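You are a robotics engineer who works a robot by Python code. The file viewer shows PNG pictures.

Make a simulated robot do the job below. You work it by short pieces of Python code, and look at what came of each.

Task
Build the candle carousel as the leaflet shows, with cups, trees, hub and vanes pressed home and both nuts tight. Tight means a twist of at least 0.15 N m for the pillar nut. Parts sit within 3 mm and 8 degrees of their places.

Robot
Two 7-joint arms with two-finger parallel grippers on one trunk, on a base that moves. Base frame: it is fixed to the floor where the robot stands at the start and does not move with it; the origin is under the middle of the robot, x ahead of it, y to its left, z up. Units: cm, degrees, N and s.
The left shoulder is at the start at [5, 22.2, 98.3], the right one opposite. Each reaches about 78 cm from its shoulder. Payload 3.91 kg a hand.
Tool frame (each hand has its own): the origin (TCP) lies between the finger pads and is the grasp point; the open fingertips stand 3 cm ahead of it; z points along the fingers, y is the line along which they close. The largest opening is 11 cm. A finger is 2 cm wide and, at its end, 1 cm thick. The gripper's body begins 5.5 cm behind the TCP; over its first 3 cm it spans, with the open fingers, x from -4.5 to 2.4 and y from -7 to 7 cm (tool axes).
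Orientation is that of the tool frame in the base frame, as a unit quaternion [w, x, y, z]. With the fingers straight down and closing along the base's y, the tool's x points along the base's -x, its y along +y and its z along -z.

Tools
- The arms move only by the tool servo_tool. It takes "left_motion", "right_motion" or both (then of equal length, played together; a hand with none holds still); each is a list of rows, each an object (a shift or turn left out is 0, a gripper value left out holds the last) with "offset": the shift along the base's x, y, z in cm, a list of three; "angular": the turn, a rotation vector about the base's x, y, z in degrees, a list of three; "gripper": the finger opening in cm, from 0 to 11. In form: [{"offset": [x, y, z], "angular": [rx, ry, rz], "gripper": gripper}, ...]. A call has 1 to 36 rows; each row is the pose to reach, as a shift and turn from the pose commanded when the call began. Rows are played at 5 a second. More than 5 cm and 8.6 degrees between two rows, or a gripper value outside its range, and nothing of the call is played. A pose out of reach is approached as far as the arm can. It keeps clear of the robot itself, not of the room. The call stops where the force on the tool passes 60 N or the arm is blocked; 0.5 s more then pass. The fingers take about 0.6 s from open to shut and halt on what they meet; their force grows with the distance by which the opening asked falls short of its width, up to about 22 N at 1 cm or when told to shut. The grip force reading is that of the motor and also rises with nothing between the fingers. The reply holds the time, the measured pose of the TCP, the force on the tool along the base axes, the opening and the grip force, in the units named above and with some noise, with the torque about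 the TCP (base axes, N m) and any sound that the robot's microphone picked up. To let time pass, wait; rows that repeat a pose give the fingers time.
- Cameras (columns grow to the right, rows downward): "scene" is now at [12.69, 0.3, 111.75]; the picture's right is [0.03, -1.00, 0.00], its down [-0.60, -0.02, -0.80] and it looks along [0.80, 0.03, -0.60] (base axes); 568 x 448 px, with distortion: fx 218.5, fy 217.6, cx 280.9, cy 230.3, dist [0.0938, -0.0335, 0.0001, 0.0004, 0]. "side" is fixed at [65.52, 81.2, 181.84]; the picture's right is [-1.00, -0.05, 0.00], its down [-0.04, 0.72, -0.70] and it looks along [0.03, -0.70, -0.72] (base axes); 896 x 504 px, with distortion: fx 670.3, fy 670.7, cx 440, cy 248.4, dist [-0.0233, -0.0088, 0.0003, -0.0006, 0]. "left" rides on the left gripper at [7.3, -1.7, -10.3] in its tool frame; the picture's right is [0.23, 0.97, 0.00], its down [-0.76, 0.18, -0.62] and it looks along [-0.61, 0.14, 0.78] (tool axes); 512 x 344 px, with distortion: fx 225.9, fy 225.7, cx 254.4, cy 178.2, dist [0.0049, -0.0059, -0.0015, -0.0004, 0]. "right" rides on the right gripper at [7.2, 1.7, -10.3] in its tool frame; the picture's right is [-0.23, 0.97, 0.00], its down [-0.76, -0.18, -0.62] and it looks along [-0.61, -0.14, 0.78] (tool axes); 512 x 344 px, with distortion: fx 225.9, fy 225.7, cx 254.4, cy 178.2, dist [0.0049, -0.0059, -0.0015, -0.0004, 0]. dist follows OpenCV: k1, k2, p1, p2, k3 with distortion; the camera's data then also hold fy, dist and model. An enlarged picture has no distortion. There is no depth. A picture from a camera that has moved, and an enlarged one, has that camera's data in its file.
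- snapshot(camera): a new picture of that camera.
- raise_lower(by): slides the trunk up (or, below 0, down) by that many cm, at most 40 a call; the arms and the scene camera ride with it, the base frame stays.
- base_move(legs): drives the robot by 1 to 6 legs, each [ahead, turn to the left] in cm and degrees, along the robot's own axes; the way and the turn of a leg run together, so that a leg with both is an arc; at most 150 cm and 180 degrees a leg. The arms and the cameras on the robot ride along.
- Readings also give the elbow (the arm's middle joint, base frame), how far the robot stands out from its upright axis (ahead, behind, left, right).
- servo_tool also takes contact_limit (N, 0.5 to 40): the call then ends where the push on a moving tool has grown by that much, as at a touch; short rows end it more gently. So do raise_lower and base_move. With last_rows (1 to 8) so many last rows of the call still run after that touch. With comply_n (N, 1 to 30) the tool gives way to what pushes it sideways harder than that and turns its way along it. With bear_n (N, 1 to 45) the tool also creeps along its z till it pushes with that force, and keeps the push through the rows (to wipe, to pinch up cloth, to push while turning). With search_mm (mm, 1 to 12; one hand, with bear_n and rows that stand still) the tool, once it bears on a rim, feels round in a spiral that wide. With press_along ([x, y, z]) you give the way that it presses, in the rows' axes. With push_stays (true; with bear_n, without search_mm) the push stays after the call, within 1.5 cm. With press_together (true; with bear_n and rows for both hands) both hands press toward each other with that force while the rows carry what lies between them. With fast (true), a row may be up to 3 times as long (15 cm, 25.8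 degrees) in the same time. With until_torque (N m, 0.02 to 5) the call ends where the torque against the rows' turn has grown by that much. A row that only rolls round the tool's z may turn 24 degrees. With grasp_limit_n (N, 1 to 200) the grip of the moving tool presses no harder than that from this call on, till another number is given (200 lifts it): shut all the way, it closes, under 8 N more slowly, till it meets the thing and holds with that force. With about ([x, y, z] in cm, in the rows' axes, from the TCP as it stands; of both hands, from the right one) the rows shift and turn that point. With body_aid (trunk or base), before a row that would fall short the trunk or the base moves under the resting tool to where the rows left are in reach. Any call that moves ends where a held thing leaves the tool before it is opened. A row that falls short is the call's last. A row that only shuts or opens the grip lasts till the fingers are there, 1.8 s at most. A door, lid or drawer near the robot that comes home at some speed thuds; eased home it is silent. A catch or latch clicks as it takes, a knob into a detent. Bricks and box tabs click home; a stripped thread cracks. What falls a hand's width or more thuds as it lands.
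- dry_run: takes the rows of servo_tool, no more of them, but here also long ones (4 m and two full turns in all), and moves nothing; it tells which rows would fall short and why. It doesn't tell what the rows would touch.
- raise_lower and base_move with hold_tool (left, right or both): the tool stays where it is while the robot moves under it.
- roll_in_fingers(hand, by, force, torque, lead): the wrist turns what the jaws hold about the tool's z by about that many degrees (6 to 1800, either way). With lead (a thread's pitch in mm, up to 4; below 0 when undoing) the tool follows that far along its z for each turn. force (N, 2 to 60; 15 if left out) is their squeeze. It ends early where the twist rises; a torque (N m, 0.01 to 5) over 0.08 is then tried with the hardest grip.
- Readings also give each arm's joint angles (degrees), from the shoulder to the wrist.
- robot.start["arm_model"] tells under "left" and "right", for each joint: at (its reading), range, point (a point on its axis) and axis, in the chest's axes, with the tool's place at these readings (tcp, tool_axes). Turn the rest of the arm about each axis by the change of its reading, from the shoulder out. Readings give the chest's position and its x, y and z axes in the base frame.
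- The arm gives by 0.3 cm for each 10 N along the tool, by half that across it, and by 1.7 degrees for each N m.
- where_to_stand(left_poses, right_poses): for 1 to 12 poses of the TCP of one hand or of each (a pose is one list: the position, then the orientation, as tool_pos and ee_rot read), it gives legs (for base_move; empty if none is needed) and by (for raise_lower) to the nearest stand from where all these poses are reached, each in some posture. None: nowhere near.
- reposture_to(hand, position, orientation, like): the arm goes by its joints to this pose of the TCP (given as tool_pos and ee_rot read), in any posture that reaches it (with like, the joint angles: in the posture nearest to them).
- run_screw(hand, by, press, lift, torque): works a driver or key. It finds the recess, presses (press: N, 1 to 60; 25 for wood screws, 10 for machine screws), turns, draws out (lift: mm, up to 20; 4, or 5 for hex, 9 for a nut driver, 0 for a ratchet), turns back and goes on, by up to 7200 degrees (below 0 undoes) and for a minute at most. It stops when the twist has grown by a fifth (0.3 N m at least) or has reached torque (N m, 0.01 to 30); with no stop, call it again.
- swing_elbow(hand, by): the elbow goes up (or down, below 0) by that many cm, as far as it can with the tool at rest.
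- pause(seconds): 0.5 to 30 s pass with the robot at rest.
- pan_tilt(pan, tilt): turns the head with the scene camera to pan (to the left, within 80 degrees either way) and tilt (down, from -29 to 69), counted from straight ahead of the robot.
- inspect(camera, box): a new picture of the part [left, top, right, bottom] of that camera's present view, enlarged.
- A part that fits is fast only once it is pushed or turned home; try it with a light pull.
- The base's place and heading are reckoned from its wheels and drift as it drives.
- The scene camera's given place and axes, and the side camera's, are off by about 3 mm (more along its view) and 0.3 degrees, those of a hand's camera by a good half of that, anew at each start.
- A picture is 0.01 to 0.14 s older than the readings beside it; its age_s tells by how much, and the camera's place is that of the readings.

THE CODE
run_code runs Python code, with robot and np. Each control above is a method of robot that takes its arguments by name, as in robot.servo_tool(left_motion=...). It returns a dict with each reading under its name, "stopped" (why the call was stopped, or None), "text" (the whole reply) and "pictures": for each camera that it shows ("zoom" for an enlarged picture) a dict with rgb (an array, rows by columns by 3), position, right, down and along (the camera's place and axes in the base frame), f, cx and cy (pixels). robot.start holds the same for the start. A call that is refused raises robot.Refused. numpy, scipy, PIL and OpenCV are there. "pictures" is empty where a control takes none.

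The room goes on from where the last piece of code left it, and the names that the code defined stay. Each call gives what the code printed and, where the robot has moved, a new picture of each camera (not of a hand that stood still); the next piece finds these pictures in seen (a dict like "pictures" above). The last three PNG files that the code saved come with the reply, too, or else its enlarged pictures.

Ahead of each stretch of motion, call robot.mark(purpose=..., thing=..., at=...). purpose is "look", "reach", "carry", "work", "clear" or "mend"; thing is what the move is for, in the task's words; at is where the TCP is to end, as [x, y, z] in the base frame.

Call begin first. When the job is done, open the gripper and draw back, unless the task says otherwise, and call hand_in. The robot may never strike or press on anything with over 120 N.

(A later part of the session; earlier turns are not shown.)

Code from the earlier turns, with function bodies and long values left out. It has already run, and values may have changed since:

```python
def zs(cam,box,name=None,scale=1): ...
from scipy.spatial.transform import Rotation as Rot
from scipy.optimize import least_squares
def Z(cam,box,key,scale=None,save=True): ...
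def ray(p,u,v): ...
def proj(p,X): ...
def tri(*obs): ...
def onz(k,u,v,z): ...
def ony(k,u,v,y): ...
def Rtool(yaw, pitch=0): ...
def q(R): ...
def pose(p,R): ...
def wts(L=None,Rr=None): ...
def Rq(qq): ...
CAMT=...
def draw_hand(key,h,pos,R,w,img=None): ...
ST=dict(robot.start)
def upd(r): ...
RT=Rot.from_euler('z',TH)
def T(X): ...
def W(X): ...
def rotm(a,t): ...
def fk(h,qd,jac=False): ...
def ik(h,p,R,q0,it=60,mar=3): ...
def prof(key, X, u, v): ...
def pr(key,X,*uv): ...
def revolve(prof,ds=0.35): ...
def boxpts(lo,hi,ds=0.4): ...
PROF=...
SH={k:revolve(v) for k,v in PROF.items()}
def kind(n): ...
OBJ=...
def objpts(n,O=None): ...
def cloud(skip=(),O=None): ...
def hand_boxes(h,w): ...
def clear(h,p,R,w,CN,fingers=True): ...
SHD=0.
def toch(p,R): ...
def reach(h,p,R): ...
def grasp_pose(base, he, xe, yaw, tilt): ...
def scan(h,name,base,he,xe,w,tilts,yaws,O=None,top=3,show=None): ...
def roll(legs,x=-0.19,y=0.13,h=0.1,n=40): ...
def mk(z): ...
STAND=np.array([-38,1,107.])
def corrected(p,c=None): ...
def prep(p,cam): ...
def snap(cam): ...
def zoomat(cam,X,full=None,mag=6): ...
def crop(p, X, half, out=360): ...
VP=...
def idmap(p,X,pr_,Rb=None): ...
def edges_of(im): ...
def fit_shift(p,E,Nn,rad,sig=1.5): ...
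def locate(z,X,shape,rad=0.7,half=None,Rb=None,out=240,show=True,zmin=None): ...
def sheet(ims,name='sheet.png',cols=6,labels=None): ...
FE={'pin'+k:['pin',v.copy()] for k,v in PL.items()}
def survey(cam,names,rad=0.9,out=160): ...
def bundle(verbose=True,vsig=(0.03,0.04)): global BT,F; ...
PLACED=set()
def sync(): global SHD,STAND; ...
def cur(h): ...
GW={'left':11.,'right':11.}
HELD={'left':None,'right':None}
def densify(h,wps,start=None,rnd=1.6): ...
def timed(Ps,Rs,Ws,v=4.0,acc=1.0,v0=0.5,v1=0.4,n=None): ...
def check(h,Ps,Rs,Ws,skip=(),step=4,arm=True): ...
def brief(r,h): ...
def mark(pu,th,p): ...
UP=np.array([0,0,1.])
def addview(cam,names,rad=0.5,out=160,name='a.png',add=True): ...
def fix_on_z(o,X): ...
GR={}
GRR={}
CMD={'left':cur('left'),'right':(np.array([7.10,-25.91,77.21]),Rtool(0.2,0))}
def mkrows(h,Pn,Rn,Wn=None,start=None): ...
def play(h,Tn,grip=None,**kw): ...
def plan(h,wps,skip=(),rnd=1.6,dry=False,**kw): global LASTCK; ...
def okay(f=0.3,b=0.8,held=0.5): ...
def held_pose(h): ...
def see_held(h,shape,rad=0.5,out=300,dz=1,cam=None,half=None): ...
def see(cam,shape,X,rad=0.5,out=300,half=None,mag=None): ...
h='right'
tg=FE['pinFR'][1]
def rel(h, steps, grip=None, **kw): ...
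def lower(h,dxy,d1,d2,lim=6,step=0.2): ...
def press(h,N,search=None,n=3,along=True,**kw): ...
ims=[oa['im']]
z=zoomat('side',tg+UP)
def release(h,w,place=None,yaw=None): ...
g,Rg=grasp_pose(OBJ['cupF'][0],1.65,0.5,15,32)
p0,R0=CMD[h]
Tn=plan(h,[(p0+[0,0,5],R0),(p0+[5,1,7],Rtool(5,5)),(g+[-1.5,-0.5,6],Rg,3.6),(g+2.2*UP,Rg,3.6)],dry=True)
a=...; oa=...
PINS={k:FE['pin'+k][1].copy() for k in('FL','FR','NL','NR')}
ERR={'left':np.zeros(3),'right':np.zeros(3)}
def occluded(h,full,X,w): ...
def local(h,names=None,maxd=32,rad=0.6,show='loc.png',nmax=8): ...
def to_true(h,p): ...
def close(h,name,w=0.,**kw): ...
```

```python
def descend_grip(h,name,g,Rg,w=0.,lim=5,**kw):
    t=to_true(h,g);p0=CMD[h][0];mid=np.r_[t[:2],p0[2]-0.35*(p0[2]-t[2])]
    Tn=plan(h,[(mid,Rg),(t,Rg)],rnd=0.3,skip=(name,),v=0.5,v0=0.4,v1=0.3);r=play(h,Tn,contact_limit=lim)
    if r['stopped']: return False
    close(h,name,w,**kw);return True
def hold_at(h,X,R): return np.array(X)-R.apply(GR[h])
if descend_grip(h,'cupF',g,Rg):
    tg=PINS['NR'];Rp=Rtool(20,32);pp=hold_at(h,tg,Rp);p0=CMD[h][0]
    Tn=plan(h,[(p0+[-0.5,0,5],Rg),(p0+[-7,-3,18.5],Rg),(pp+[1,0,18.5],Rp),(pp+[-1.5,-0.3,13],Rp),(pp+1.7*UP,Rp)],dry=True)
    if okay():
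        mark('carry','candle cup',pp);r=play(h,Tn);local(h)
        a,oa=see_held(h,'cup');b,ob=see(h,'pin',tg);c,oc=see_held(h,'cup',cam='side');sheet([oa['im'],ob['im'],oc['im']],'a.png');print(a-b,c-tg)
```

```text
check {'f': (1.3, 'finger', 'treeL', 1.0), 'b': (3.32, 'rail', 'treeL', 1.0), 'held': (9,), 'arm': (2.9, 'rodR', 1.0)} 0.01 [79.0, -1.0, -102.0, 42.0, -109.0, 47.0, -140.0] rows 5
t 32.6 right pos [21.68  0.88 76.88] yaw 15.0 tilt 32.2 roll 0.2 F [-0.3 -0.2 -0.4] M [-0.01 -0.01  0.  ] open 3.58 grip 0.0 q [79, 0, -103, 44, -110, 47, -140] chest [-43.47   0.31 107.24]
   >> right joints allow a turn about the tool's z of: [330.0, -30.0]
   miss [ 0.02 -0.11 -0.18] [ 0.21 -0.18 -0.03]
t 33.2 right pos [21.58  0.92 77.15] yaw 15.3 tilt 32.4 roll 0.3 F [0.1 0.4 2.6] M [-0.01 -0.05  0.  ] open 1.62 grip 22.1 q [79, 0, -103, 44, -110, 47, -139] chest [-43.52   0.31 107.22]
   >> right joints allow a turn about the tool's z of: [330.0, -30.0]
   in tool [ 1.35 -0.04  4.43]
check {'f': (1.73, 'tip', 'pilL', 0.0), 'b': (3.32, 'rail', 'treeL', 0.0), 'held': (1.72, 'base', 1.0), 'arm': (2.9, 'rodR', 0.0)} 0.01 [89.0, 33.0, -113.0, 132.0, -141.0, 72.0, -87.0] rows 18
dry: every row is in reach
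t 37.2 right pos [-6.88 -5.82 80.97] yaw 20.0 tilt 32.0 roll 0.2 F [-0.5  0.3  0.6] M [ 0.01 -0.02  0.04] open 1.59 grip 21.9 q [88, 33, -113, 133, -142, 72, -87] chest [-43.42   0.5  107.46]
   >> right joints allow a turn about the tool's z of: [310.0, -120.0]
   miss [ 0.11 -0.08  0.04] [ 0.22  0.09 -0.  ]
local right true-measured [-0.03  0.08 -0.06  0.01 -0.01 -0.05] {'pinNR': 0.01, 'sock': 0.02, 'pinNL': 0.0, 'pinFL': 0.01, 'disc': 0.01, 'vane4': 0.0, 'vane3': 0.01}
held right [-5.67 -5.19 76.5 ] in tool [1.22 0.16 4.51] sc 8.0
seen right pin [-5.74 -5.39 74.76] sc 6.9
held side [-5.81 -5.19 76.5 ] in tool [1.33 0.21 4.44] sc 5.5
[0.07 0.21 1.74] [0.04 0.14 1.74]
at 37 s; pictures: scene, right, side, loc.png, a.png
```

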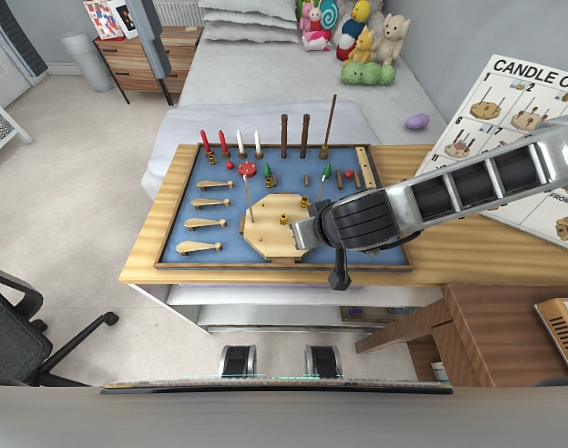

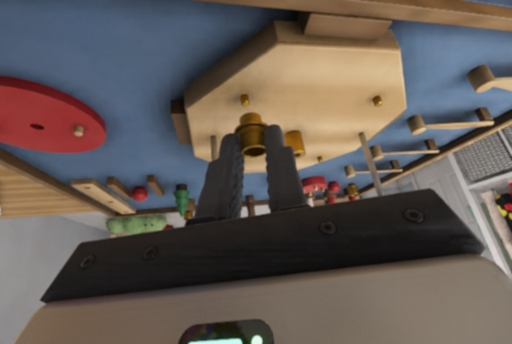

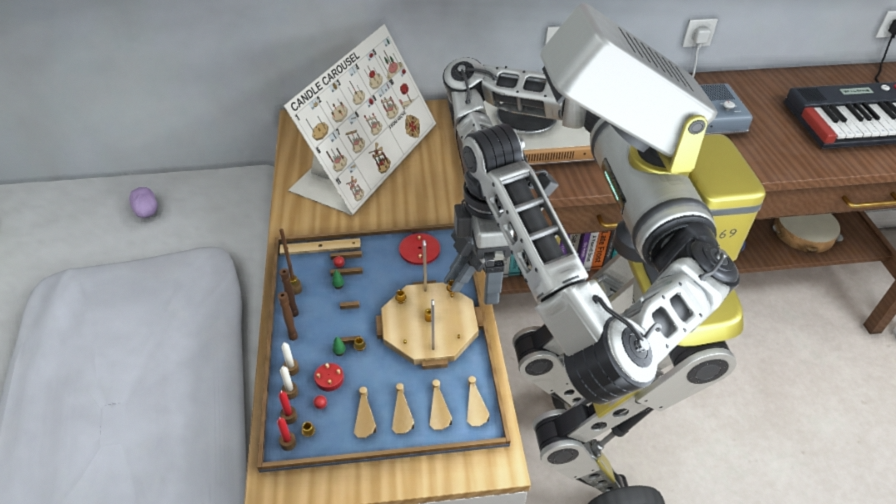

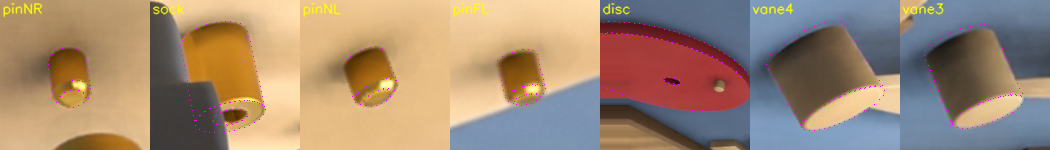

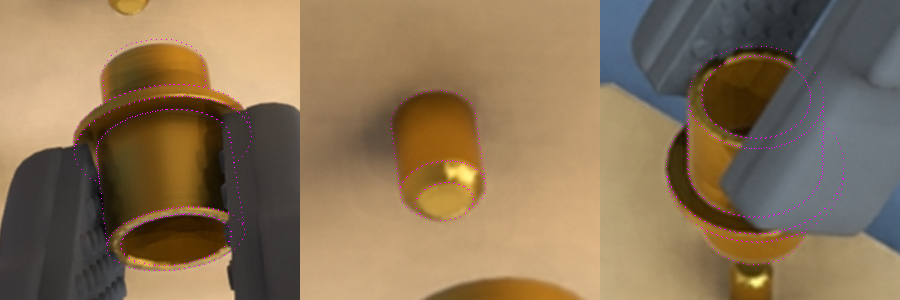

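```python
def approach(h,dxy,dz,n=None):
    d=np.r_[dxy[:2],-dz];n=n or max(2,int(np.ceil(dz/0.45)));t=np.arange(1,n+1)/n;txy=np.minimum(1,t*n/max(1,n-1));tz=np.sin(t*np.pi/2)
    return rel(h,[[d[0]*a,d[1]*a,d[2]*b] for a,b in zip(txy,tz)])
mark('work','candle cup',pp)
approach(h,[-0.06,-0.17],0.85);local(h,show=None)
a,oa=see_held(h,'cup');c,oc=see_held(h,'cup',cam='side');d=a+ERR[h]-tg;print(d,c-tg)
ims=[oa['im'],oc['im']]
if np.linalg.norm(d[:2])<0.2:
    r=press(h,20,search=3);a,oa=see_held(h,'cup');c,oc=see_held(h,'cup',cam='side');ims+=[oa['im'],oc['im']]
sheet(ims,'a.png')
```

```text
t 37.9 right pos [-6.97 -5.95 80.02] yaw 20.0 tilt 32.0 roll 0.2 F [ 0.1  0.1 -0.3] M [ 0.01  0.02 -0.01] open 1.59 grip 21.8 q [87, 34, -114, 132, -144, 71, -87] chest [-43.42   0.5  107.46]
   >> right joints allow a turn about the tool's z of: [310.0, -120.0]
   miss [ 0.07 -0.04 -0.06] [ 0.22  0.09 -0.  ]
local right true-measured [ 0.04 -0.01 -0.17 -0.03  0.01 -0.11] {'pinNR': 0.01, 'sock': 0.02, 'pinNL': 0.0, 'pinFL': 0.01, 'disc': 0.01, 'vane4': 0.01, 'vane3': 0.01}
held right [-5.47 -5.3  75.55] in tool [0.98 0.08 4.66] sc 7.6
held side [-5.81 -5.5  75.55] in tool [1.31 0.01 4.45] sc 4.9
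[0.43 0.01 0.62] [ 0.05 -0.17  0.79]
at 38 s; pictures: scene, right, side, a.png
```

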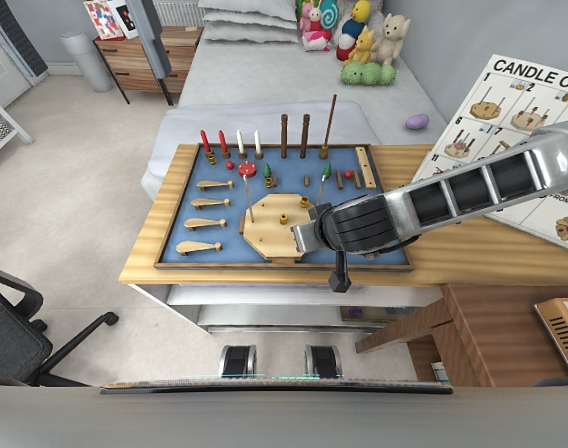

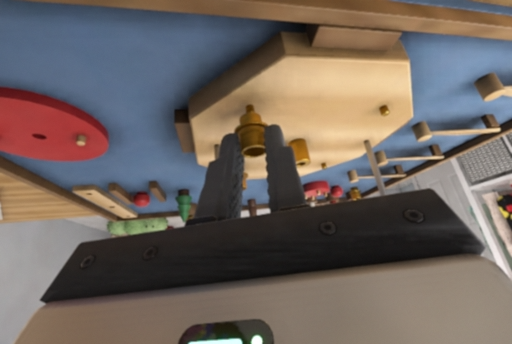

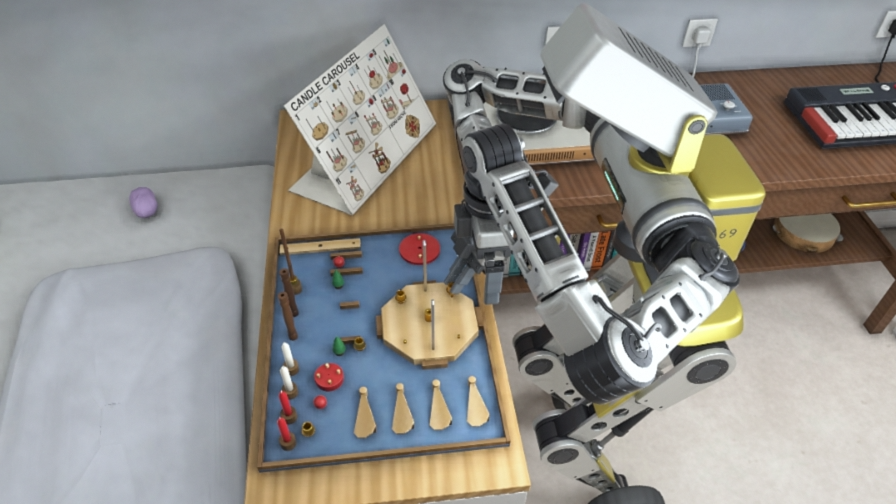

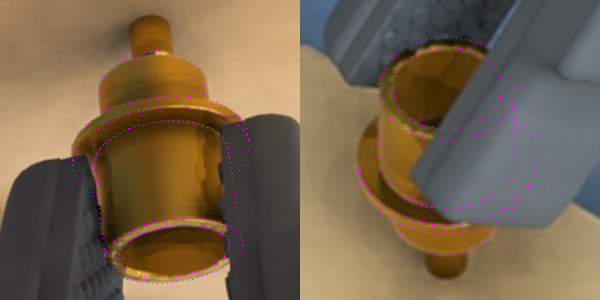

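```python
rr=robot.snapshot(camera='right');print(rr.keys(),rr['text'][:300])
CT={}
for hh in('left','right'):
    pc=prep(robot.start['pictures'][hh],hh);p=T(robot.start[hh+'_tool_pos']);R=RT.inv()*Rq(robot.start[hh+'_ee_rot'])
    CT[hh]=(R.inv().apply(pc['pos0']-p),R.inv()*Rot.from_matrix(pc['R0']));print(CT[hh][0],CT[hh][1].as_matrix().T)
def tcp_from(pc):
    R=Rot.from_matrix(pc['R0'])*CT[pc['cam']][1].inv();return pc['pos0']-R.apply(CT[pc['cam']][0]),R
for i in range(4):
    p,R=tcp_from(snap('right'));print(p,p-cur(h)[0],np.degrees((R*cur(h)[1].inv()).as_rotvec()))
print(CMD[h][0])
```

```text
dict_keys(['stopped', 'text', 'taken', 'pictures']) taken
[  7.28  -1.6  -10.23] [[ 0.23  0.97  0.  ]
 [-0.76  0.18 -0.62]
 [-0.61  0.14  0.78]]
[  7.52   1.61 -10.24] [[-0.23  0.97 -0.  ]
 [-0.76 -0.18 -0.62]
 [-0.61 -0.14  0.78]]
[-7.01 -5.79 80.43] [-0.03  0.17  0.41] [-0.11 -0.26  0.02]
[-7.01 -5.79 80.43] [-0.03  0.17  0.41] [-0.11 -0.26  0.02]
[-7.01 -5.79 80.43] [-0.03  0.17  0.41] [-0.11 -0.26  0.02]
[-7.01 -5.79 80.43] [-0.03  0.17  0.41] [-0.11 -0.26  0.02]
[-7.05 -5.91 80.08]
at 38 s; pictures: none, as the robot has not moved
```

```python
for hh in CT: CT[hh]=(CAMT[hh][0],CT[hh][1])
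def now(h): return tcp_from(snap(h))
def true(h):
    p,R=now(h);return p+ERR[h],R
def held_pose(h):
    p,R=true(h);return p+R.apply(GR[h]),R*GRR[h]
def shifted(z,e):
    z=dict(z);z['position']=z['position']+e;z['pos0']=z['pos0']+e;return z
def zoomt(cam,X,mag=None):
    e=ERR.get(cam,np.zeros(3));z=zoomat(cam,X-e,mag=mag or(4 if cam in ERR else 6));return None if z is None else shifted(z,e)
def see(cam,shape,X,rad=0.5,out=260,half=None,mag=None,Rb=None,dz=0.5):
    o=locate(zoomt(cam,X+[0,0,dz],mag),X,shape,rad,out=out,half=half,Rb=Rb);Xn=fix_on_z(o,X);print('  seen',cam,shape if isinstance(shape,str) else '',Xn,'sc %.1f'%o['sc']);return Xn,o
def fuse(obs,X,sz=0.1):
    A=np.zeros((3,3));b=np.zeros(3)
    for o in obs:
        a,d=ray(o['p'],*o['uv']);M=(np.eye(3)-np.outer(d,d))/0.05**2;A+=M;b+=M@(a-o['mid'])
    Pm=np.diag([1/0.5**2,1/0.5**2,1/sz**2]);return np.linalg.solve(A+Pm,b+Pm@X)
def see_held(h,shape,cams=None,rad=0.5,dz=1,update=True,sz=0.1,half=None,smin=4,off=np.zeros(3),mag=None):
    X,Rb=held_pose(h);X=X+off;obs=[see(c,shape,X,rad,Rb=Rb,dz=dz,half=half,mag=mag)[1] for c in (cams or [h])];good=[o for o in obs if o['sc']>smin];Xn=fuse(good,X,sz)-off;p,R=true(h)
    print('held',Xn,'in tool',R.inv().apply(Xn-p),'was',GR[h])
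    if update: GR[h]=R.inv().apply(Xn-p)
    return Xn,[o['im'] for o in obs]
def to_true(h,p): return CMD[h][0]+np.array(p)-true(h)[0]
def close(h,name,w=0.,**kw):
    r=upd(robot.servo_tool(**{h+'_motion':[{'gripper':w}]},**kw));GW[h]=w;brief(r,h);FE.pop(name,None);local(h,show=None)
    p,R=true(h);GR[h]=R.inv().apply(OBJ[name][0]-p);GRR[h]=R.inv()*Rot.from_euler('z',OBJ[name][1],degrees=True)
    HELD[h]=(name,R.inv().apply(objpts(name)-p)-[0,GR[h][1],0]);print('   in tool',GR[h]);GR[h][1]=0;return r
a,ims=see_held(h,'cup',[h,'side'],sz=0.5);print(a-tg);sheet(ims,'a.png')
```

```text
seen right cup [-5.73 -5.41 75.57] sc 7.0
  seen side cup [-5.8  -5.47 75.57] sc 5.2
held [-5.79 -5.43 75.62] in tool [1.11 0.03 4.53] was [1.35 0.   4.43]
[ 0.06 -0.1   0.86]
at 38 s; pictures: a.png
```

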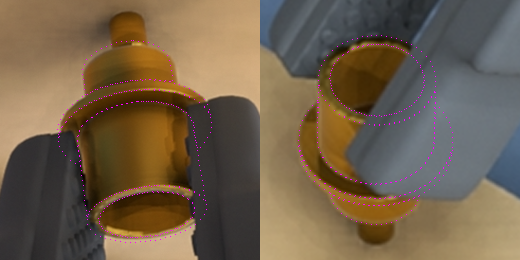

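```python
r=press(h,20,search=3);local(h,show=None);a,ims=see_held(h,'cup',[h,'side'],sz=0.5);print(a-tg);sheet(ims,'a.png')
```

```text
t 40.2 right pos [-7.03 -5.93 78.95] yaw 20.0 tilt 33.1 roll -0.3 F [-2.4 -0.2 -0.2] M [ 0.04 -0.05 -0.05] open 1.59 grip 21.6 q [85, 33, -115, 131, -147, 72, -86] chest [-43.45   0.5  107.43]
   >> right joints allow a turn about the tool's z of: [300.0, -120.0] | the right tool went since the first touch: [-0.01, 0.02, -0.11] | heard: snap | stopped in row 3 (right hand): it sank and bears again, or is held from two sides; the commanded pose is now the measured one
   foot [-5.78 -5.5  74.61]
local right true-measured [ 0.04  0.01 -0.15  0.11  0.03  0.11] {'pinNR': 0.32, 'sock': 0.08, 'pinNL': 0.03, 'pinFL': 0.01, 'disc': 0.02, 'vane3': 0.03}
  seen right cup [-5.77 -5.46 74.64] sc 7.5
  seen side cup [-5.76 -5.37 74.64] sc 5.4
held [-5.75 -5.43 74.61] in tool [1.1  0.07 4.57] was [1.11 0.03 4.53]
[ 0.1  -0.1  -0.15]
at 40 s; pictures: scene, right, side, a.png
```

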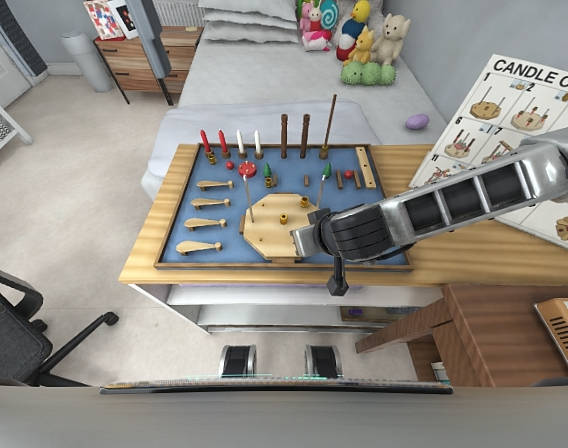

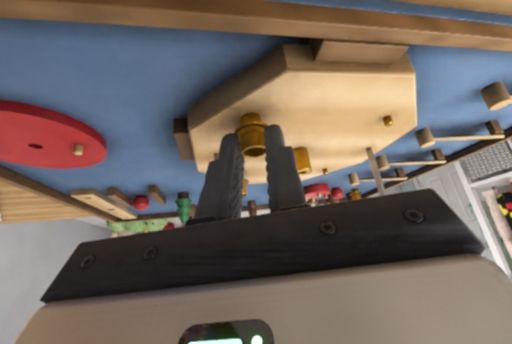

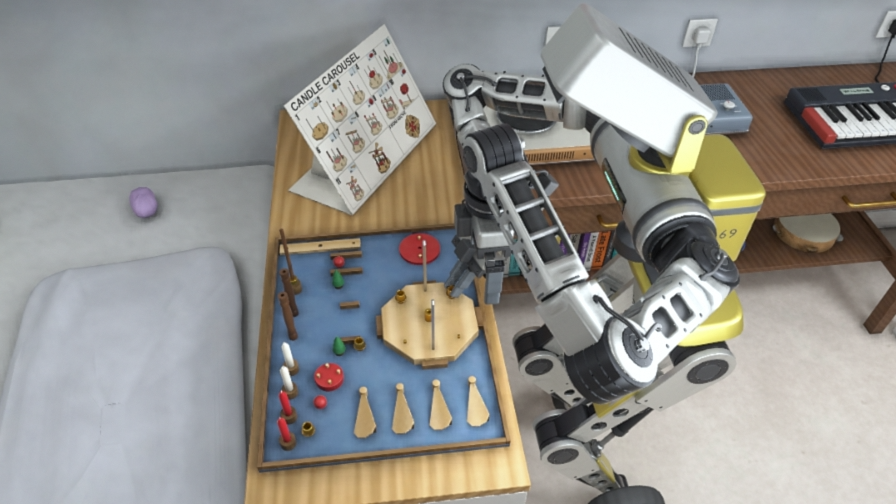

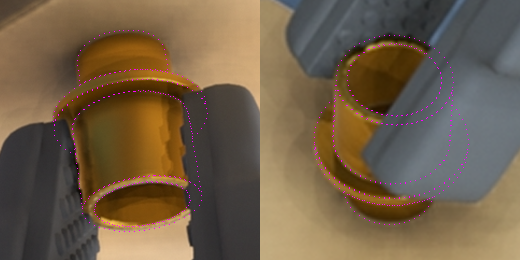

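```python
mark('clear','candle cup',CMD[h][0]+4*UP);release(h,3.2,PINS['NR']);FE.pop('pinNR');FE['cupNR']=['cup',PINS['NR'].copy()]
gs,Rs_=grasp_pose(OBJ['spin'][0],15.3,0.3,10,30);p0,R0=CMD[h];wait=gs-Rs_.apply([0,0,5.5])
Tn=plan(h,[(p0+[-1.5,-0.5,3.5],R0),(p0+[-1.5,-6,12],R0),([4,-17,97],Rs_),(wait,Rs_,3.2)],dry=True)
if okay():
    mark('clear','candle cup',wait);r=play(h,Tn)
h='left';g,Rg=grasp_pose(OBJ['cupM'][0],1.5,0,0,0);p0,R0=CMD[h]
Tn=plan(h,[(g+[-1,1,17],Rg,4),(g+2.0*UP,Rg,3.4)],dry=True)
if okay():
    mark('reach','candle cup',g);r=play(h,Tn);local(h);print(true(h)[0]-g)
```

```text
t 40.7 right pos [-7.21 -5.98 78.99] yaw 19.9 tilt 33.2 roll -0.3 F [-0.5 -0.   0.3] M [-0.02 -0.03 -0.01] open 3.21 grip 0.0 q [85, 33, -115, 131, -148, 72, -86] chest [-43.42   0.5  107.45]
   >> right joints allow a turn about the tool's z of: [300.0, -120.0]
check {'f': (0.27, 'tip', 'cupF', 0.0), 'b': (4, '', '', 0.0), 'held': (9,), 'arm': (9,)} 0.19 [100.0, 22.0, -99.0, 59.0, -94.0, 63.0, -149.0] rows 15
dry: every row is in reach
NOT RUN
check {'f': (1.19, 'tip', 'cupM', 1.0), 'b': (4, '', '', 0.0), 'held': (9,), 'arm': (6.9, 'rodL', 1.0)} 0.0 [82.0, 1.0, -94.0, 41.0, -93.0, 81.0, -140.0] rows 15
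dry: every row is in reach
t 44.3 left pos [13.55  4.09 79.19] yaw -0.2 tilt -0.1 roll 0.1 F [ 0.2  0.1 -1. ] M [ 0.01 -0.03  0.05] open 3.41 grip 0.0 q [84, 0, -101, 41, -86, 78, -139] chest [-43.47   0.4  107.6 ]
   >> left joints allow a turn about the tool's z of: [30.0, -310.0]
   miss [-0.25 -0.09  0.02] [ 0.12  0.1  -0.18]
local left true-measured [-0.13 -0.15 -0.04  0.15 -0.99  0.11] {'cupM': 0.01, 'treeL': 0.05, 'vane1': 0.09, 'vane2': 0.04, 'nutL': 0.4}
[-0.22 -0.09  1.85]
at 44 s; pictures: scene, right, left, side, loc.png
```

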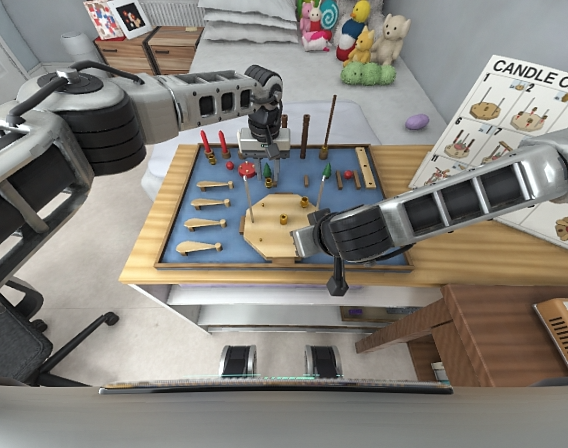

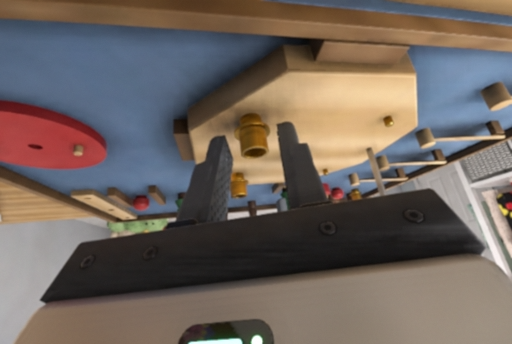

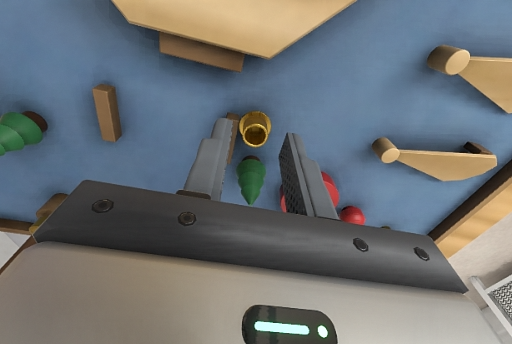

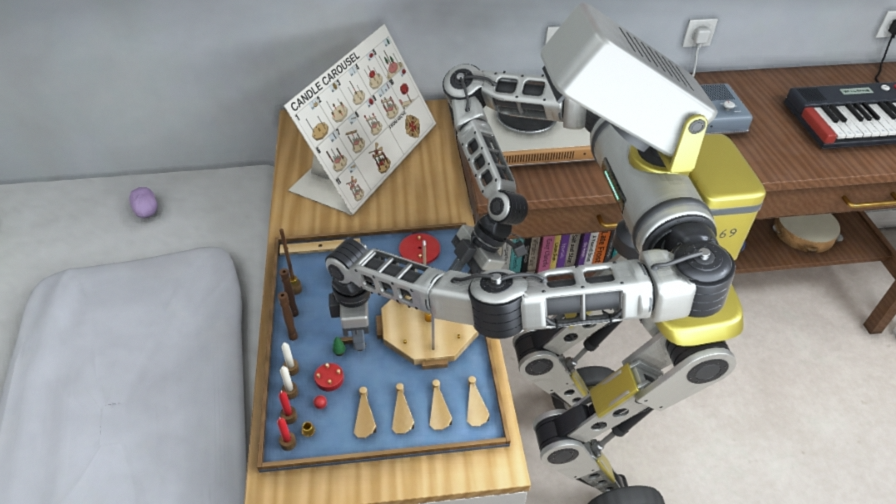

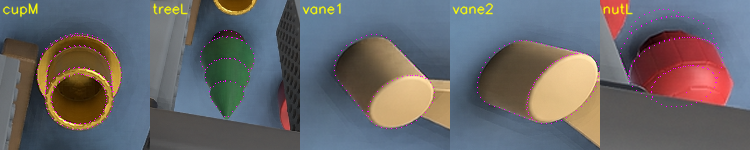

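```python
ERR_R={'left':Rot.identity(),'right':Rot.identity()}
def local(h,names=None,maxd=32,rad=0.6,show='loc.png',nmax=8,skip=()):
    full=snap(h);cand=[];p,R=tcp_from(full)
    for n in (names or FE):
        if n in skip: continue
        sh,X=FE[n];Xm=X+[0,0,{'rodtop':0,'piltop':0,'spintop':0,'cand':5,'tree':2.5,'pin':0.3,'disc':0.8}.get(sh,1.2)];d=Xm-full['position'];uv=proj(full,Xm)
        if d@full['along']<3 or not(18<uv[0]<494 and 18<uv[1]<326) or np.linalg.norm(d)>maxd or occluded(h,full,Xm,ST[h+'_opening']) or occluded(h,full,Xm+0.9*UP,ST[h+'_opening']): continue
        if sh in('rodtop',) and np.linalg.norm(d)<9: continue
        cand.append((np.linalg.norm(Xm-p),n,Xm))
    obs=[]
    for _,n,Xm in sorted(cand,key=lambda a:a[0])[:nmax]:
        z=zoomat(h,Xm,full,mag=3 if FE[n][0] not in('disc','cand','hub') else 2);o=locate(z,FE[n][1],FE[n][0],rad,out=150);o['n']=n;obs.append(o)
    if show and obs: sheet([o['im'] for o in obs],show,8,[o['n'] for o in obs])
    obs=[o for o in obs if o['sc']>4]
    def res(x,raw=False):
        Rr=Rot.from_rotvec(np.radians(x[3:]));e=[]
        for o in obs:
            a,d=ray(o['p'],*o['uv']);a=p+x[:3]+Rr.apply(a-p);d=Rr.apply(d);v=FE[o['n']][1]+o['mid']-a;e.append(v-d*(v@d))
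        e=np.array(e).reshape(-1,3)
        return e if raw else np.r_[e.ravel()/0.05,x[:3]/0.25,x[3:]/0.3]
    drop=[]
    while True:
        s=least_squares(res,np.zeros(6),loss='soft_l1',f_scale=1.5);e=np.linalg.norm(res(s.x,True),axis=1)
        if len(obs)>2 and e.max()>0.12: drop.append(obs.pop(int(e.argmax()))['n'])
        else: break
    ERR[h]=s.x[:3];ERR_R[h]=Rot.from_rotvec(np.radians(s.x[3:]))
    print('local',h,s.x,{o['n']:round(float(a),2) for o,a in zip(obs,e)},'dropped',drop);return s.x[:3]
def true(h):
    p,R=now(h);return p+ERR[h],ERR_R[h]*R
def zoomt(cam,X,mag=None):
    if cam not in ERR: return zoomat(cam,X,mag=mag or 6)
    z=zoomat(cam,X-ERR[cam],mag=mag or 4);p,R=tcp_from(z);z=dict(z);z['position']=p+ERR[cam]+ERR_R[cam].apply(z['position']-p)
    for k in('right','down','along'): z[k]=ERR_R[cam].apply(z[k])
    return z
h='right';p0,R0=CMD[h]
Tn=plan(h,[(p0+[-1.5,-0.5,3.5],R0),(p0+[-1.5,-6,12],R0),([4,-17,97],Rs_),(wait,Rs_,3.2)])
if okay(f=0.2):
    mark('clear','candle cup',wait);r=play(h,Tn)
h='left';local(h);mark('reach','candle cup',g)
if descend_grip(h,'cupM',g,Rg):
    tg=PINS['FL'];Rp=Rtool(0,0);pp=hold_at(h,tg,Rp);p0=CMD[h][0]
    Tn=plan(h,[(p0+[0,0,5],Rg),(pp+[0.5,0,4.5],Rp),(pp+2.4*UP,Rp)])
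    if okay(f=0.2):
        mark('carry','candle cup',pp);r=play(h,Tn);local(h)
        a,ims=see_held(h,'cup',[h,'scene']);b,ob=see(h,'pin',tg);sheet(ims+[ob['im']],'a.png');print(a-tg,b-tg)
```

```text
check {'f': (0.27, 'tip', 'cupF', 0.0), 'b': (4, '', '', 0.0), 'held': (9,), 'arm': (9,)} 0.19 [100.0, 22.0, -99.0, 59.0, -94.0, 63.0, -149.0] rows 15
t 45.7 right pos [ -8.24 -10.09  88.63] yaw 20.1 tilt 33.1 roll -0.2 F [ 0.2  0.2 -0.5] M [0.03 0.04 0.  ] open 3.21 grip 0.0 q [99, 46, -108, 144, -129, 73, -94] chest [-43.46   0.41 107.6 ]
   >> right hand out of reach, approached as far as the arm can: row 5 (row 5: joint 4 at its end (1 is at the shoulder); short by 3.0 cm and 0.0 degrees) | right joints allow a turn about the tool's z of: [310.0, -110.0]
   miss [-31.37   3.31  -6.85] [ 0.61 -3.06 10.08]
local left [-0.   -0.11 -0.14 -0.13 -0.07  0.17] {'cupM': 0.0, 'treeL': 0.02, 'vane1': 0.01, 'vane2': 0.02} dropped []
check {'f': (0.51, 'tip', 'rails', 1.0), 'b': (4, '', '', 0.0), 'held': (9,), 'arm': (6.0, 'rodL', 1.0)} 0.0 [82.0, -1.0, -101.0, 38.0, -86.0, 77.0, -141.0] rows 4
t 46.9 left pos [13.84  4.06 77.4 ] yaw -0.2 tilt -0.1 roll 0.1 F [ 0.7 -0.1  0.1] M [0.   0.01 0.03] open 3.41 grip 0.0 q [82, -1, -101, 38, -86, 77, -141] chest [-43.47   0.39 107.6 ]
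   >> left joints allow a turn about the tool's z of: [30.0, -310.0]
   miss [-0.04 -0.16  0.01] [ 0.12  0.1  -0.18]
t 47.5 left pos [13.81  4.11 77.5 ] yaw -0.2 tilt -0.1 roll 0.1 F [-0.9 -0.  -0.2] M [-0.02  0.    0.  ] open 1.7 grip 22.1 q [82, -1, -101, 38, -86, 77, -141] chest [-43.48   0.39 107.6 ]
   >> left joints allow a turn about the tool's z of: [30.0, -310.0]
local left [-0.14 -0.18 -0.24 -0.07 -0.04  0.1 ] {'vane1': 0.01, 'vane2': 0.02} dropped []
   in tool [0.05 0.05 4.62]
check {'f': (0.51, 'tip', 'rails', 0.0), 'b': (2.74, 'housing', 'rodL', 1.0), 'held': (1.04, 'rails', 0.1), 'arm': (6.0, 'rodL', 0.0)} 0.0 [90.0, 17.0, -102.0, 80.0, -88.0, 78.0, -117.0] rows 7
t 49.4 left pos [ 4.68  5.29 82.  ] yaw -0.1 tilt -0.1 roll 0.1 F [ 0.4  0.4 -0.2] M [ 0.01 -0.02 -0.01] open 1.7 grip 21.8 q [90, 17, -103, 81, -88, 77, -116] chest [-43.45   0.46 107.88]
   >> left joints allow a turn about the tool's z of: [50.0, -290.0]
   miss [-0.2   0.03  0.22] [ 0.12  0.1  -0.07]
local left [-0.14 -0.12 -0.1  -0.21 -0.05 -0.03] {'sock': 0.04, 'cupFR': 0.04, 'vane2': 0.01, 'vane3': 0.03, 'vane1': 0.03} dropped ['pinFL']
  seen left cup [ 4.61  5.37 77.22] sc 8.4
  seen scene cup [ 4.55  5.39 77.22] sc 9.2
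held [ 4.6   5.38 77.19] in tool [0.08 0.15 4.65] was [0.05 0.   4.62]
  seen left pin [ 4.59  5.21 74.75] sc 5.7
[-0.24  0.12  2.44] [-0.25 -0.06  0.  ]
at 49 s; pictures: scene, right, left, side, loc.png, a.png
```

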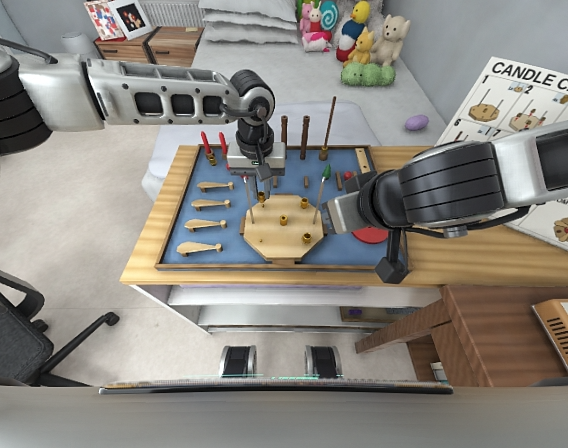

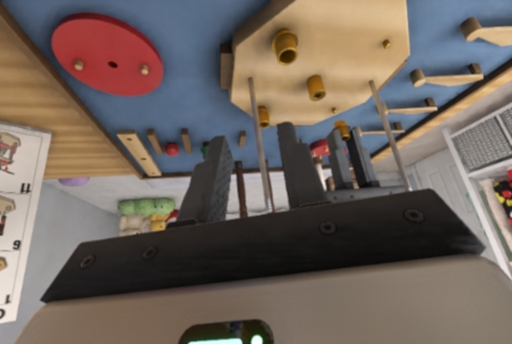

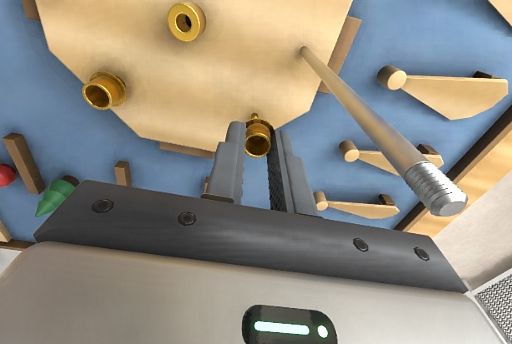

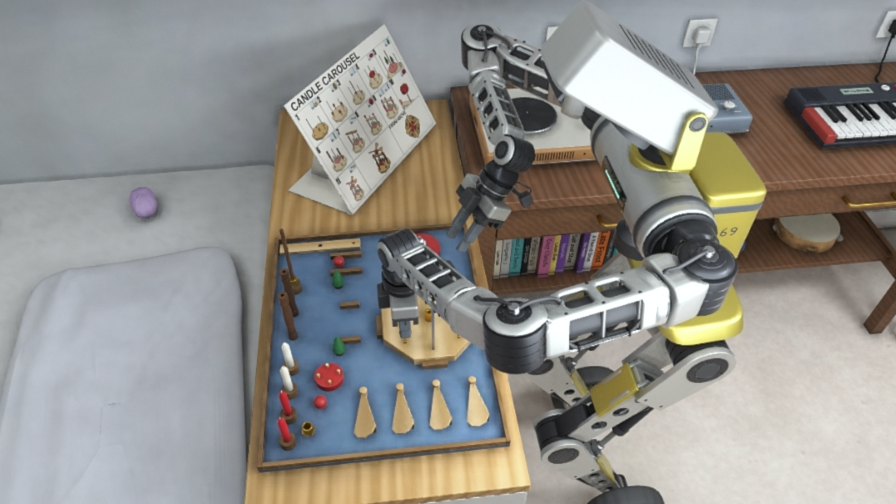

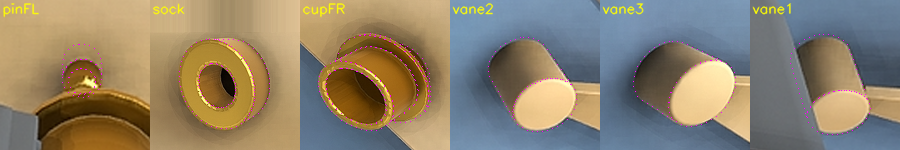

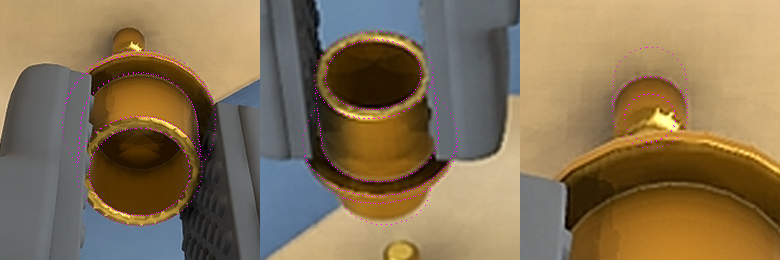

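```python
CMD['right']=cur('right')
def play(h,Tn,grip=None,**kw):
    Pn,Rn,Wn=Tn;grip=(HELD[h] is None) if grip is None else grip;n=len(Pn);i=0;parts=-(-n//36);m=-(-n//parts)
    while i<n:
        j=min(n,i+m);r=upd(robot.servo_tool(**{h+'_motion':mkrows(h,Pn[i:j],Rn[i:j],Wn[i:j] if grip else None)},**kw))
        CMD[h]=(Pn[j-1],Rn[j-1])
        if r['stopped'] or 'commanded pose' in r['text'] or 'out of reach' in r['text']:
            CMD[h]=cur(h);r['stopped']=r['stopped'] or 'short';break
        i=j
    if grip: GW[h]=float(Wn[j-1])
    brief(r,h);print('   miss',cur(h)[0]-Pn[-1]);return r
def brief(r,h):
    p,R=cur(h);z=R.apply([0,0,1]);y=R.apply([0,1,0])
    print('t',r['t'],h,p,'yaw %.1f tilt %.1f'%(np.degrees(np.arctan2(-y[0],y[1])),np.degrees(np.arcsin(z@np.cross(y,[0,0,1])))),'F',RT.inv().apply(r[h+'_wrist_force']).round(1),'M',RT.inv().apply(r[h+'_torque']),'open',r[h+'_opening'],'grip',r[h+'_grasp_force'],'q',np.round(r[h+'_joint angles']).astype(int).tolist())
    ex=[l for l in r['text'].split('\n') if not any(l.startswith(k) for k in('t:','left_','right_','trunk travel','robot x','stands out','chest','head pan','stops so far','left joints allow','right joints allow'))]
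    if ex: print('   >>',' | '.join(ex))
def plan(h,wps,skip=(),rnd=1.6,dry=False,**kw):
    global LASTCK,STAND
    STAND=T(ST['chest position']);D=densify(h,wps,start=CMD[h],rnd=rnd);ck=check(h,*D,skip=skip);Tn=timed(*D,**kw)
    sh=STAND+Rot.from_euler('z',SHD,degrees=True).apply([5,22.2 if h=='left' else -22.2,0]);dw=np.linalg.norm(D[0]+D[1].apply([0,0,-19.])-sh,axis=1)
    ck[0]['w']=(round(float(dw.min()),1),round(float(dw.max()),1));print('check',*ck,'rows',len(Tn[0]));LASTCK=ck
    if dry:
        k=max(1,-(-len(Tn[0])//36));ii=list(range(len(Tn[0])-1,-1,-k))[::-1]
        t=robot.dry_run(**{h+'_motion':mkrows(h,Tn[0][ii],Tn[1][ii])})['text'];print('dry:',t[:500]);LASTCK=ck+(t,)
    return Tn
def okay(f=0.2,b=0.8,held=0.5,wmin=20.5,wmax=57.6):
    c=LASTCK[0];good=c['f'][0]>=f and c['b'][0]>=b and c['held'][0]>=held and c['arm'][0]>1 and c['w'][0]>=wmin and c['w'][1]<=wmax and LASTCK[1]<0.6 and (len(LASTCK)<4 or LASTCK[3].startswith('every row'))
    if not good: print('NOT RUN')
    return good
def seat(h,shape,tg,cams,hover,N=20,search=3,tol=0.2,skip=(),sz=0.1,**kw):
    a=held_pose(h)[0];approach(h,(tg-a)[:2],a[2]-tg[2]-hover);local(h,show=None,skip=skip)
    a,ims=see_held(h,shape,cams,sz=sz,**kw);d=a-tg;print('offset',d)
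    if np.linalg.norm(d[:2])<tol:
        r=press(h,N,search=search);local(h,show=None,skip=skip);a,i2=see_held(h,shape,cams,sz=0.3,**kw);ims+=i2;print('after',a-tg)
    else: r=None
    sheet(ims,'a.png');return r
FE.pop('pinFL');mark('work','candle cup',pp)
r=seat(h,'cup',tg,[h,'scene'],0.85)
```

```text
t 50.7 left [ 5.16  5.18 80.31] yaw -0.2 tilt -0.1 F [0.1 0.1 0.3] M [-0.01  0.    0.  ] open 1.7 grip 22.3 q [88, 16, -104, 79, -89, 76, -117]
   miss [0.04 0.03 0.13]
local left [-0.22 -0.19 -0.08 -0.05  0.02 -0.04] {'cupFR': 0.01, 'vane2': 0.02, 'vane3': 0.02} dropped []
  seen left cup [ 4.92  5.15 75.56] sc 7.8
  seen scene cup [ 4.86  5.23 75.56] sc 8.7
held [ 4.91  5.19 75.52] in tool [0.07 0.18 4.68] was [0.08 0.15 4.65]
offset [ 0.07 -0.07  0.77]
t 54.2 left [ 4.92  5.13 79.05] yaw -0.2 tilt 0.4 F [-2.1  1.5  2.8] M [-0.02  0.05  0.04] open 1.7 grip 22.3 q [87, 15, -104, 78, -91, 75, -117]
   >> the left tool went since the first touch: [-0.13, -0.04, -1.13] | heard: snap | stopped in row 3 (left hand): it sank and bears again, or is held from two sides; the commanded pose is now the measured one
   foot [ 4.7   5.14 74.22]
local left [-0.06 -0.02 -0.09 -0.2  -0.1  -0.13] {'sock': 0.05, 'cupFR': 0.03, 'vane2': 0.0, 'vane3': 0.03} dropped []
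  seen left cup [ 5.12  5.36 74.22] sc 7.8
  seen scene cup [ 5.25  5.3  74.22] sc 9.4
held [ 5.    5.3  74.47] in tool [-0.05  0.18  4.43] was [0.07 0.18 4.68]
after [ 0.16  0.03 -0.28]
at 54 s; pictures: scene, left, side, a.png
```

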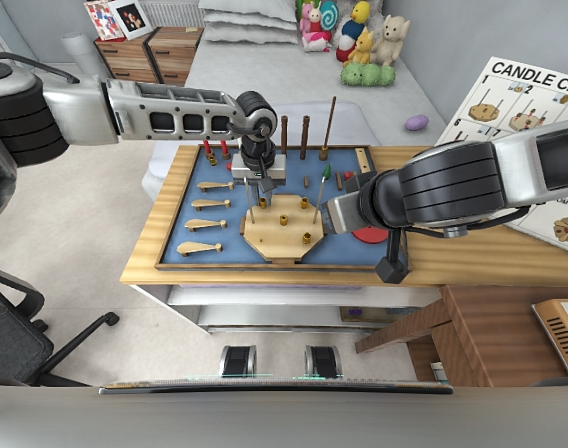

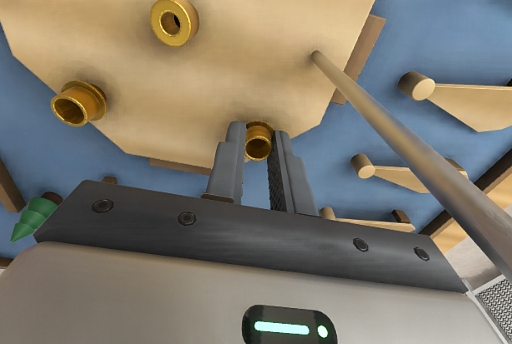

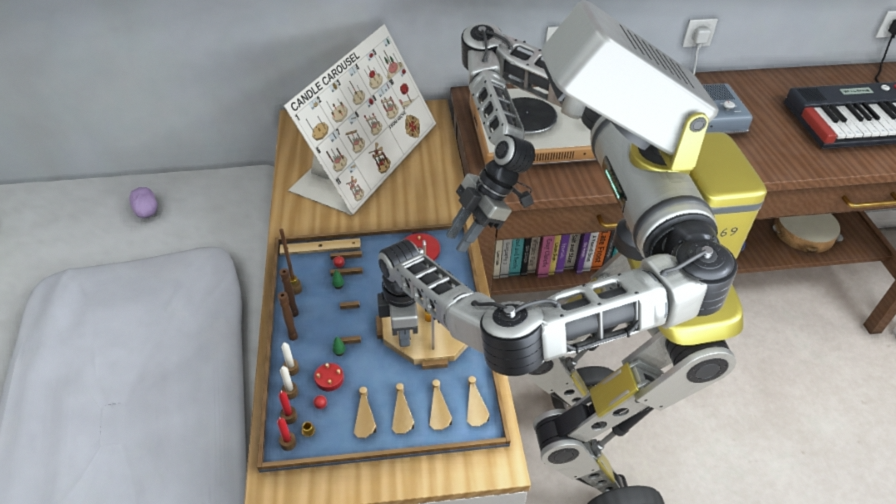

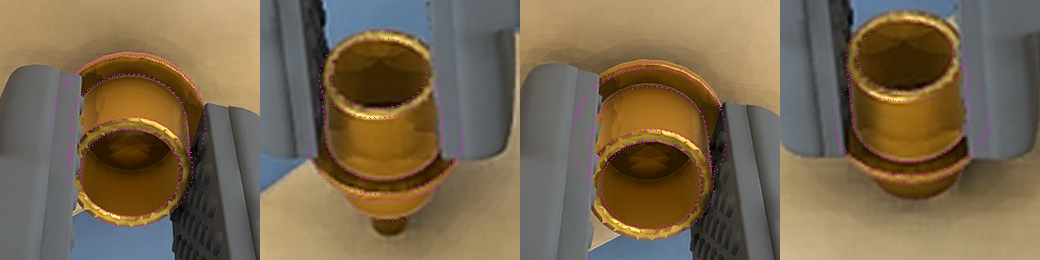

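```python
mark('clear','candle cup',CMD[h][0]+4*UP);release(h,3.4,PINS['FL']);FE['cupFL']=['cup',PINS['FL'].copy()]
g,Rg=grasp_pose(OBJ['cupL'][0],1.75,0.4,0,26);p0,R0=CMD[h]
Tn=plan(h,[(p0+[0,0,5],R0),(p0+[6,3,7],Rtool(0,3)),(g+[-3,-2,6.5],Rg,3.4),(g+2.0*UP,Rg,3.4)])
if okay():
    mark('reach','candle cup',g);r=play(h,Tn);local(h);print(true(h)[0]-g)
    b,ob=see('scene','cup',PINS['FL']);c,oc=see('scene','cup',PINS['NR']);sheet([ob['im'],oc['im']],'a.png');print(b-PINS['FL'],c-PINS['NR'])
```

```text
t 55.1 left [ 4.91  5.13 79.06] yaw -0.1 tilt 0.5 F [-0.4 -0.3 -0.9] M [-0.01  0.01  0.02] open 3.41 grip 0.0 q [87, 15, -104, 79, -91, 75, -116]
check {'f': (0.41, 'tip', 'cupM', 0.0), 'b': (1.71, 'flange', 'rodL', 0.0), 'held': (9,), 'arm': (4.9, 'rodL', 0.0), 'w': (47.3, 54.1)} 0.0 [84.0, 24.0, -103.0, 53.0, -101.0, 52.0, -144.0] rows 11
t 57.7 left [22.81 21.7  79.39] yaw 0.0 tilt 26.1 F [0.3 0.7 0.3] M [-0.04  0.01  0.  ] open 3.41 grip 0.1 q [83, 24, -102, 53, -101, 52, -144]
   miss [ 0.19 -0.07  0.1 ]
local left [ 0.05 -0.1  -0.24 -0.05 -0.01 -0.04] {'candR1': 0.01, 'cupL': 0.01, 'nutL': 0.02, 'candW1': 0.03, 'candW2': 0.03} dropped []
[ 0.18 -0.    1.94]
  seen scene cup [ 4.76  5.25 74.75] sc 10.9
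  seen scene cup [-5.88 -5.36 74.76] sc 10.9
[-0.08 -0.02  0.  ] [-0.02 -0.03  0.  ]
at 58 s; pictures: scene, left, side, loc.png, a.png
```

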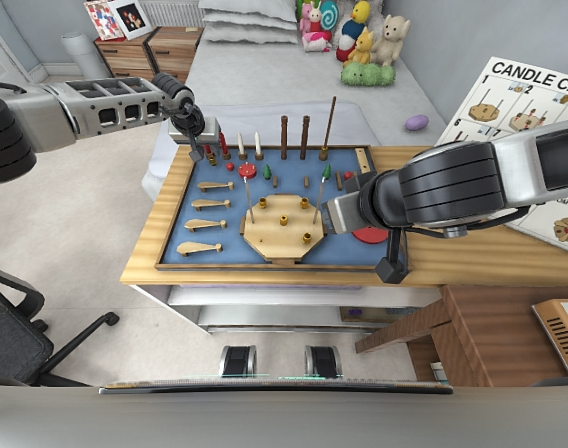

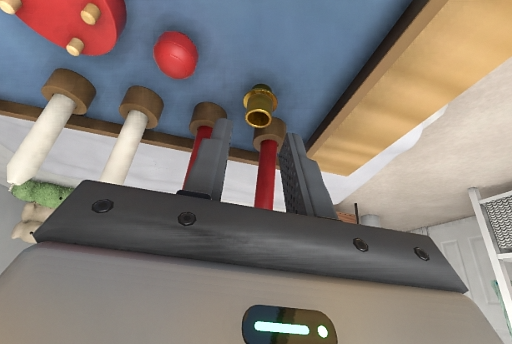

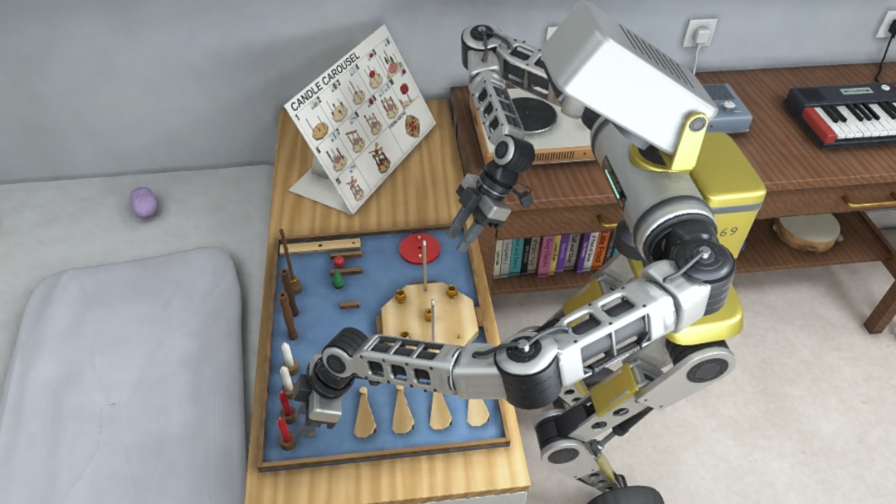

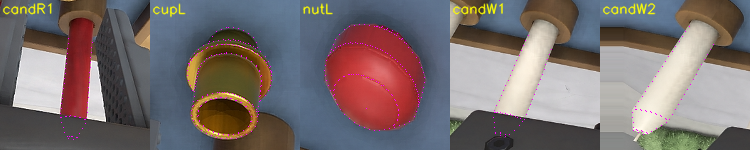

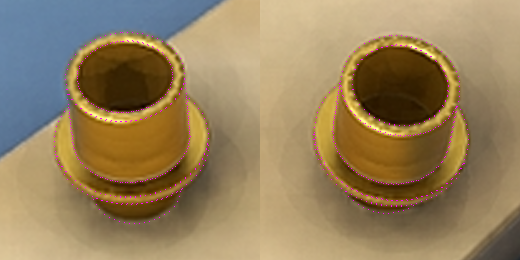

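```python
mark('reach','candle cup',g)
if descend_grip(h,'cupL',g,Rg):
    tg=PINS['NL'];Rp=Rtool(-15,26);pp=hold_at(h,tg,Rp);p0=CMD[h][0]
    Tn=plan(h,[(p0+[-0.5,0,5],Rg),([6,18.5,84],Rtool(-5,26)),([-6.5,15,84],Rp),(pp+[0,1,4],Rp),(pp+1.8*UP,Rp)])
    if okay():
        mark('carry','candle cup',pp);r=play(h,Tn);local(h)
        a,ims=see_held(h,'cup',[h,'scene'],sz=0.2);b,ob=see(h,'pin',tg);sheet(ims+[ob['im']],'a.png');print(a-tg,b-tg)
```

```text
check {'f': (0.96, 'tip', 'holdcandR1', 1.0), 'b': (4, '', '', 0.0), 'held': (9,), 'arm': (9,), 'w': (54.1, 54.4)} 0.0 [81.0, 24.0, -103.0, 52.0, -102.0, 50.0, -144.0] rows 4
t 58.9 left [22.57 21.86 77.26] yaw 0.1 tilt 26.1 F [ 0.   0.6 -0.8] M [-0.01  0.    0.04] open 3.41 grip 0.0 q [81, 24, -102, 51, -102, 50, -144]
   miss [ 0.13  0.09 -0.08]
t 59.5 left [22.71 21.75 77.47] yaw 0.1 tilt 26.1 F [-0.2 -0.3  1. ] M [-0.03 -0.   -0.04] open 1.63 grip 22.4 q [81, 24, -102, 52, -102, 50, -144]
local left [-0.01  0.   -0.06 -0.03 -0.03 -0.01] {'nutL': 0.03, 'hub': 0.04, 'candW2': 0.02} dropped []
   in tool [1.12 0.03 4.52]
check {'f': (0.96, 'tip', 'holdcandR1', 0.0), 'b': (3.7, 'rail', 'rodL', 0.61), 'held': (1.82, 'base', 1.0), 'arm': (9,), 'w': (26.1, 54.4)} 0.0 [86.0, 29.0, -108.0, 127.0, -132.0, 76.0, -88.0] rows 14
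t 62.7 left [-6.56  5.57 81.16] yaw -14.8 tilt 25.9 F [-0.3  0.1 -0.3] M [0.   0.02 0.  ] open 1.63 grip 21.9 q [85, 28, -108, 126, -132, 76, -88]
   miss [0.19 0.01 0.04]
local left [-0.19 -0.07 -0.23 -0.23 -0.16 -0.06] {'pinNL': 0.03, 'sock': 0.03, 'vane4': 0.02, 'cupNR': 0.01, 'vane3': 0.01, 'cupFR': 0.03, 'vane2': 0.01} dropped []
  seen left cup [-5.89  5.33 76.57] sc 8.9
  seen scene cup [-5.92  5.56 76.57] sc 3.3
held [-5.89  5.33 76.57] in tool [1.15 0.15 4.51] was [1.12 0.   4.52]
  seen left pin [-5.79  5.29 74.76] sc 7.9
[-0.08  0.03  1.81] [ 0.02 -0.01  0.  ]
at 63 s; pictures: scene, left, side, loc.png, a.png
```

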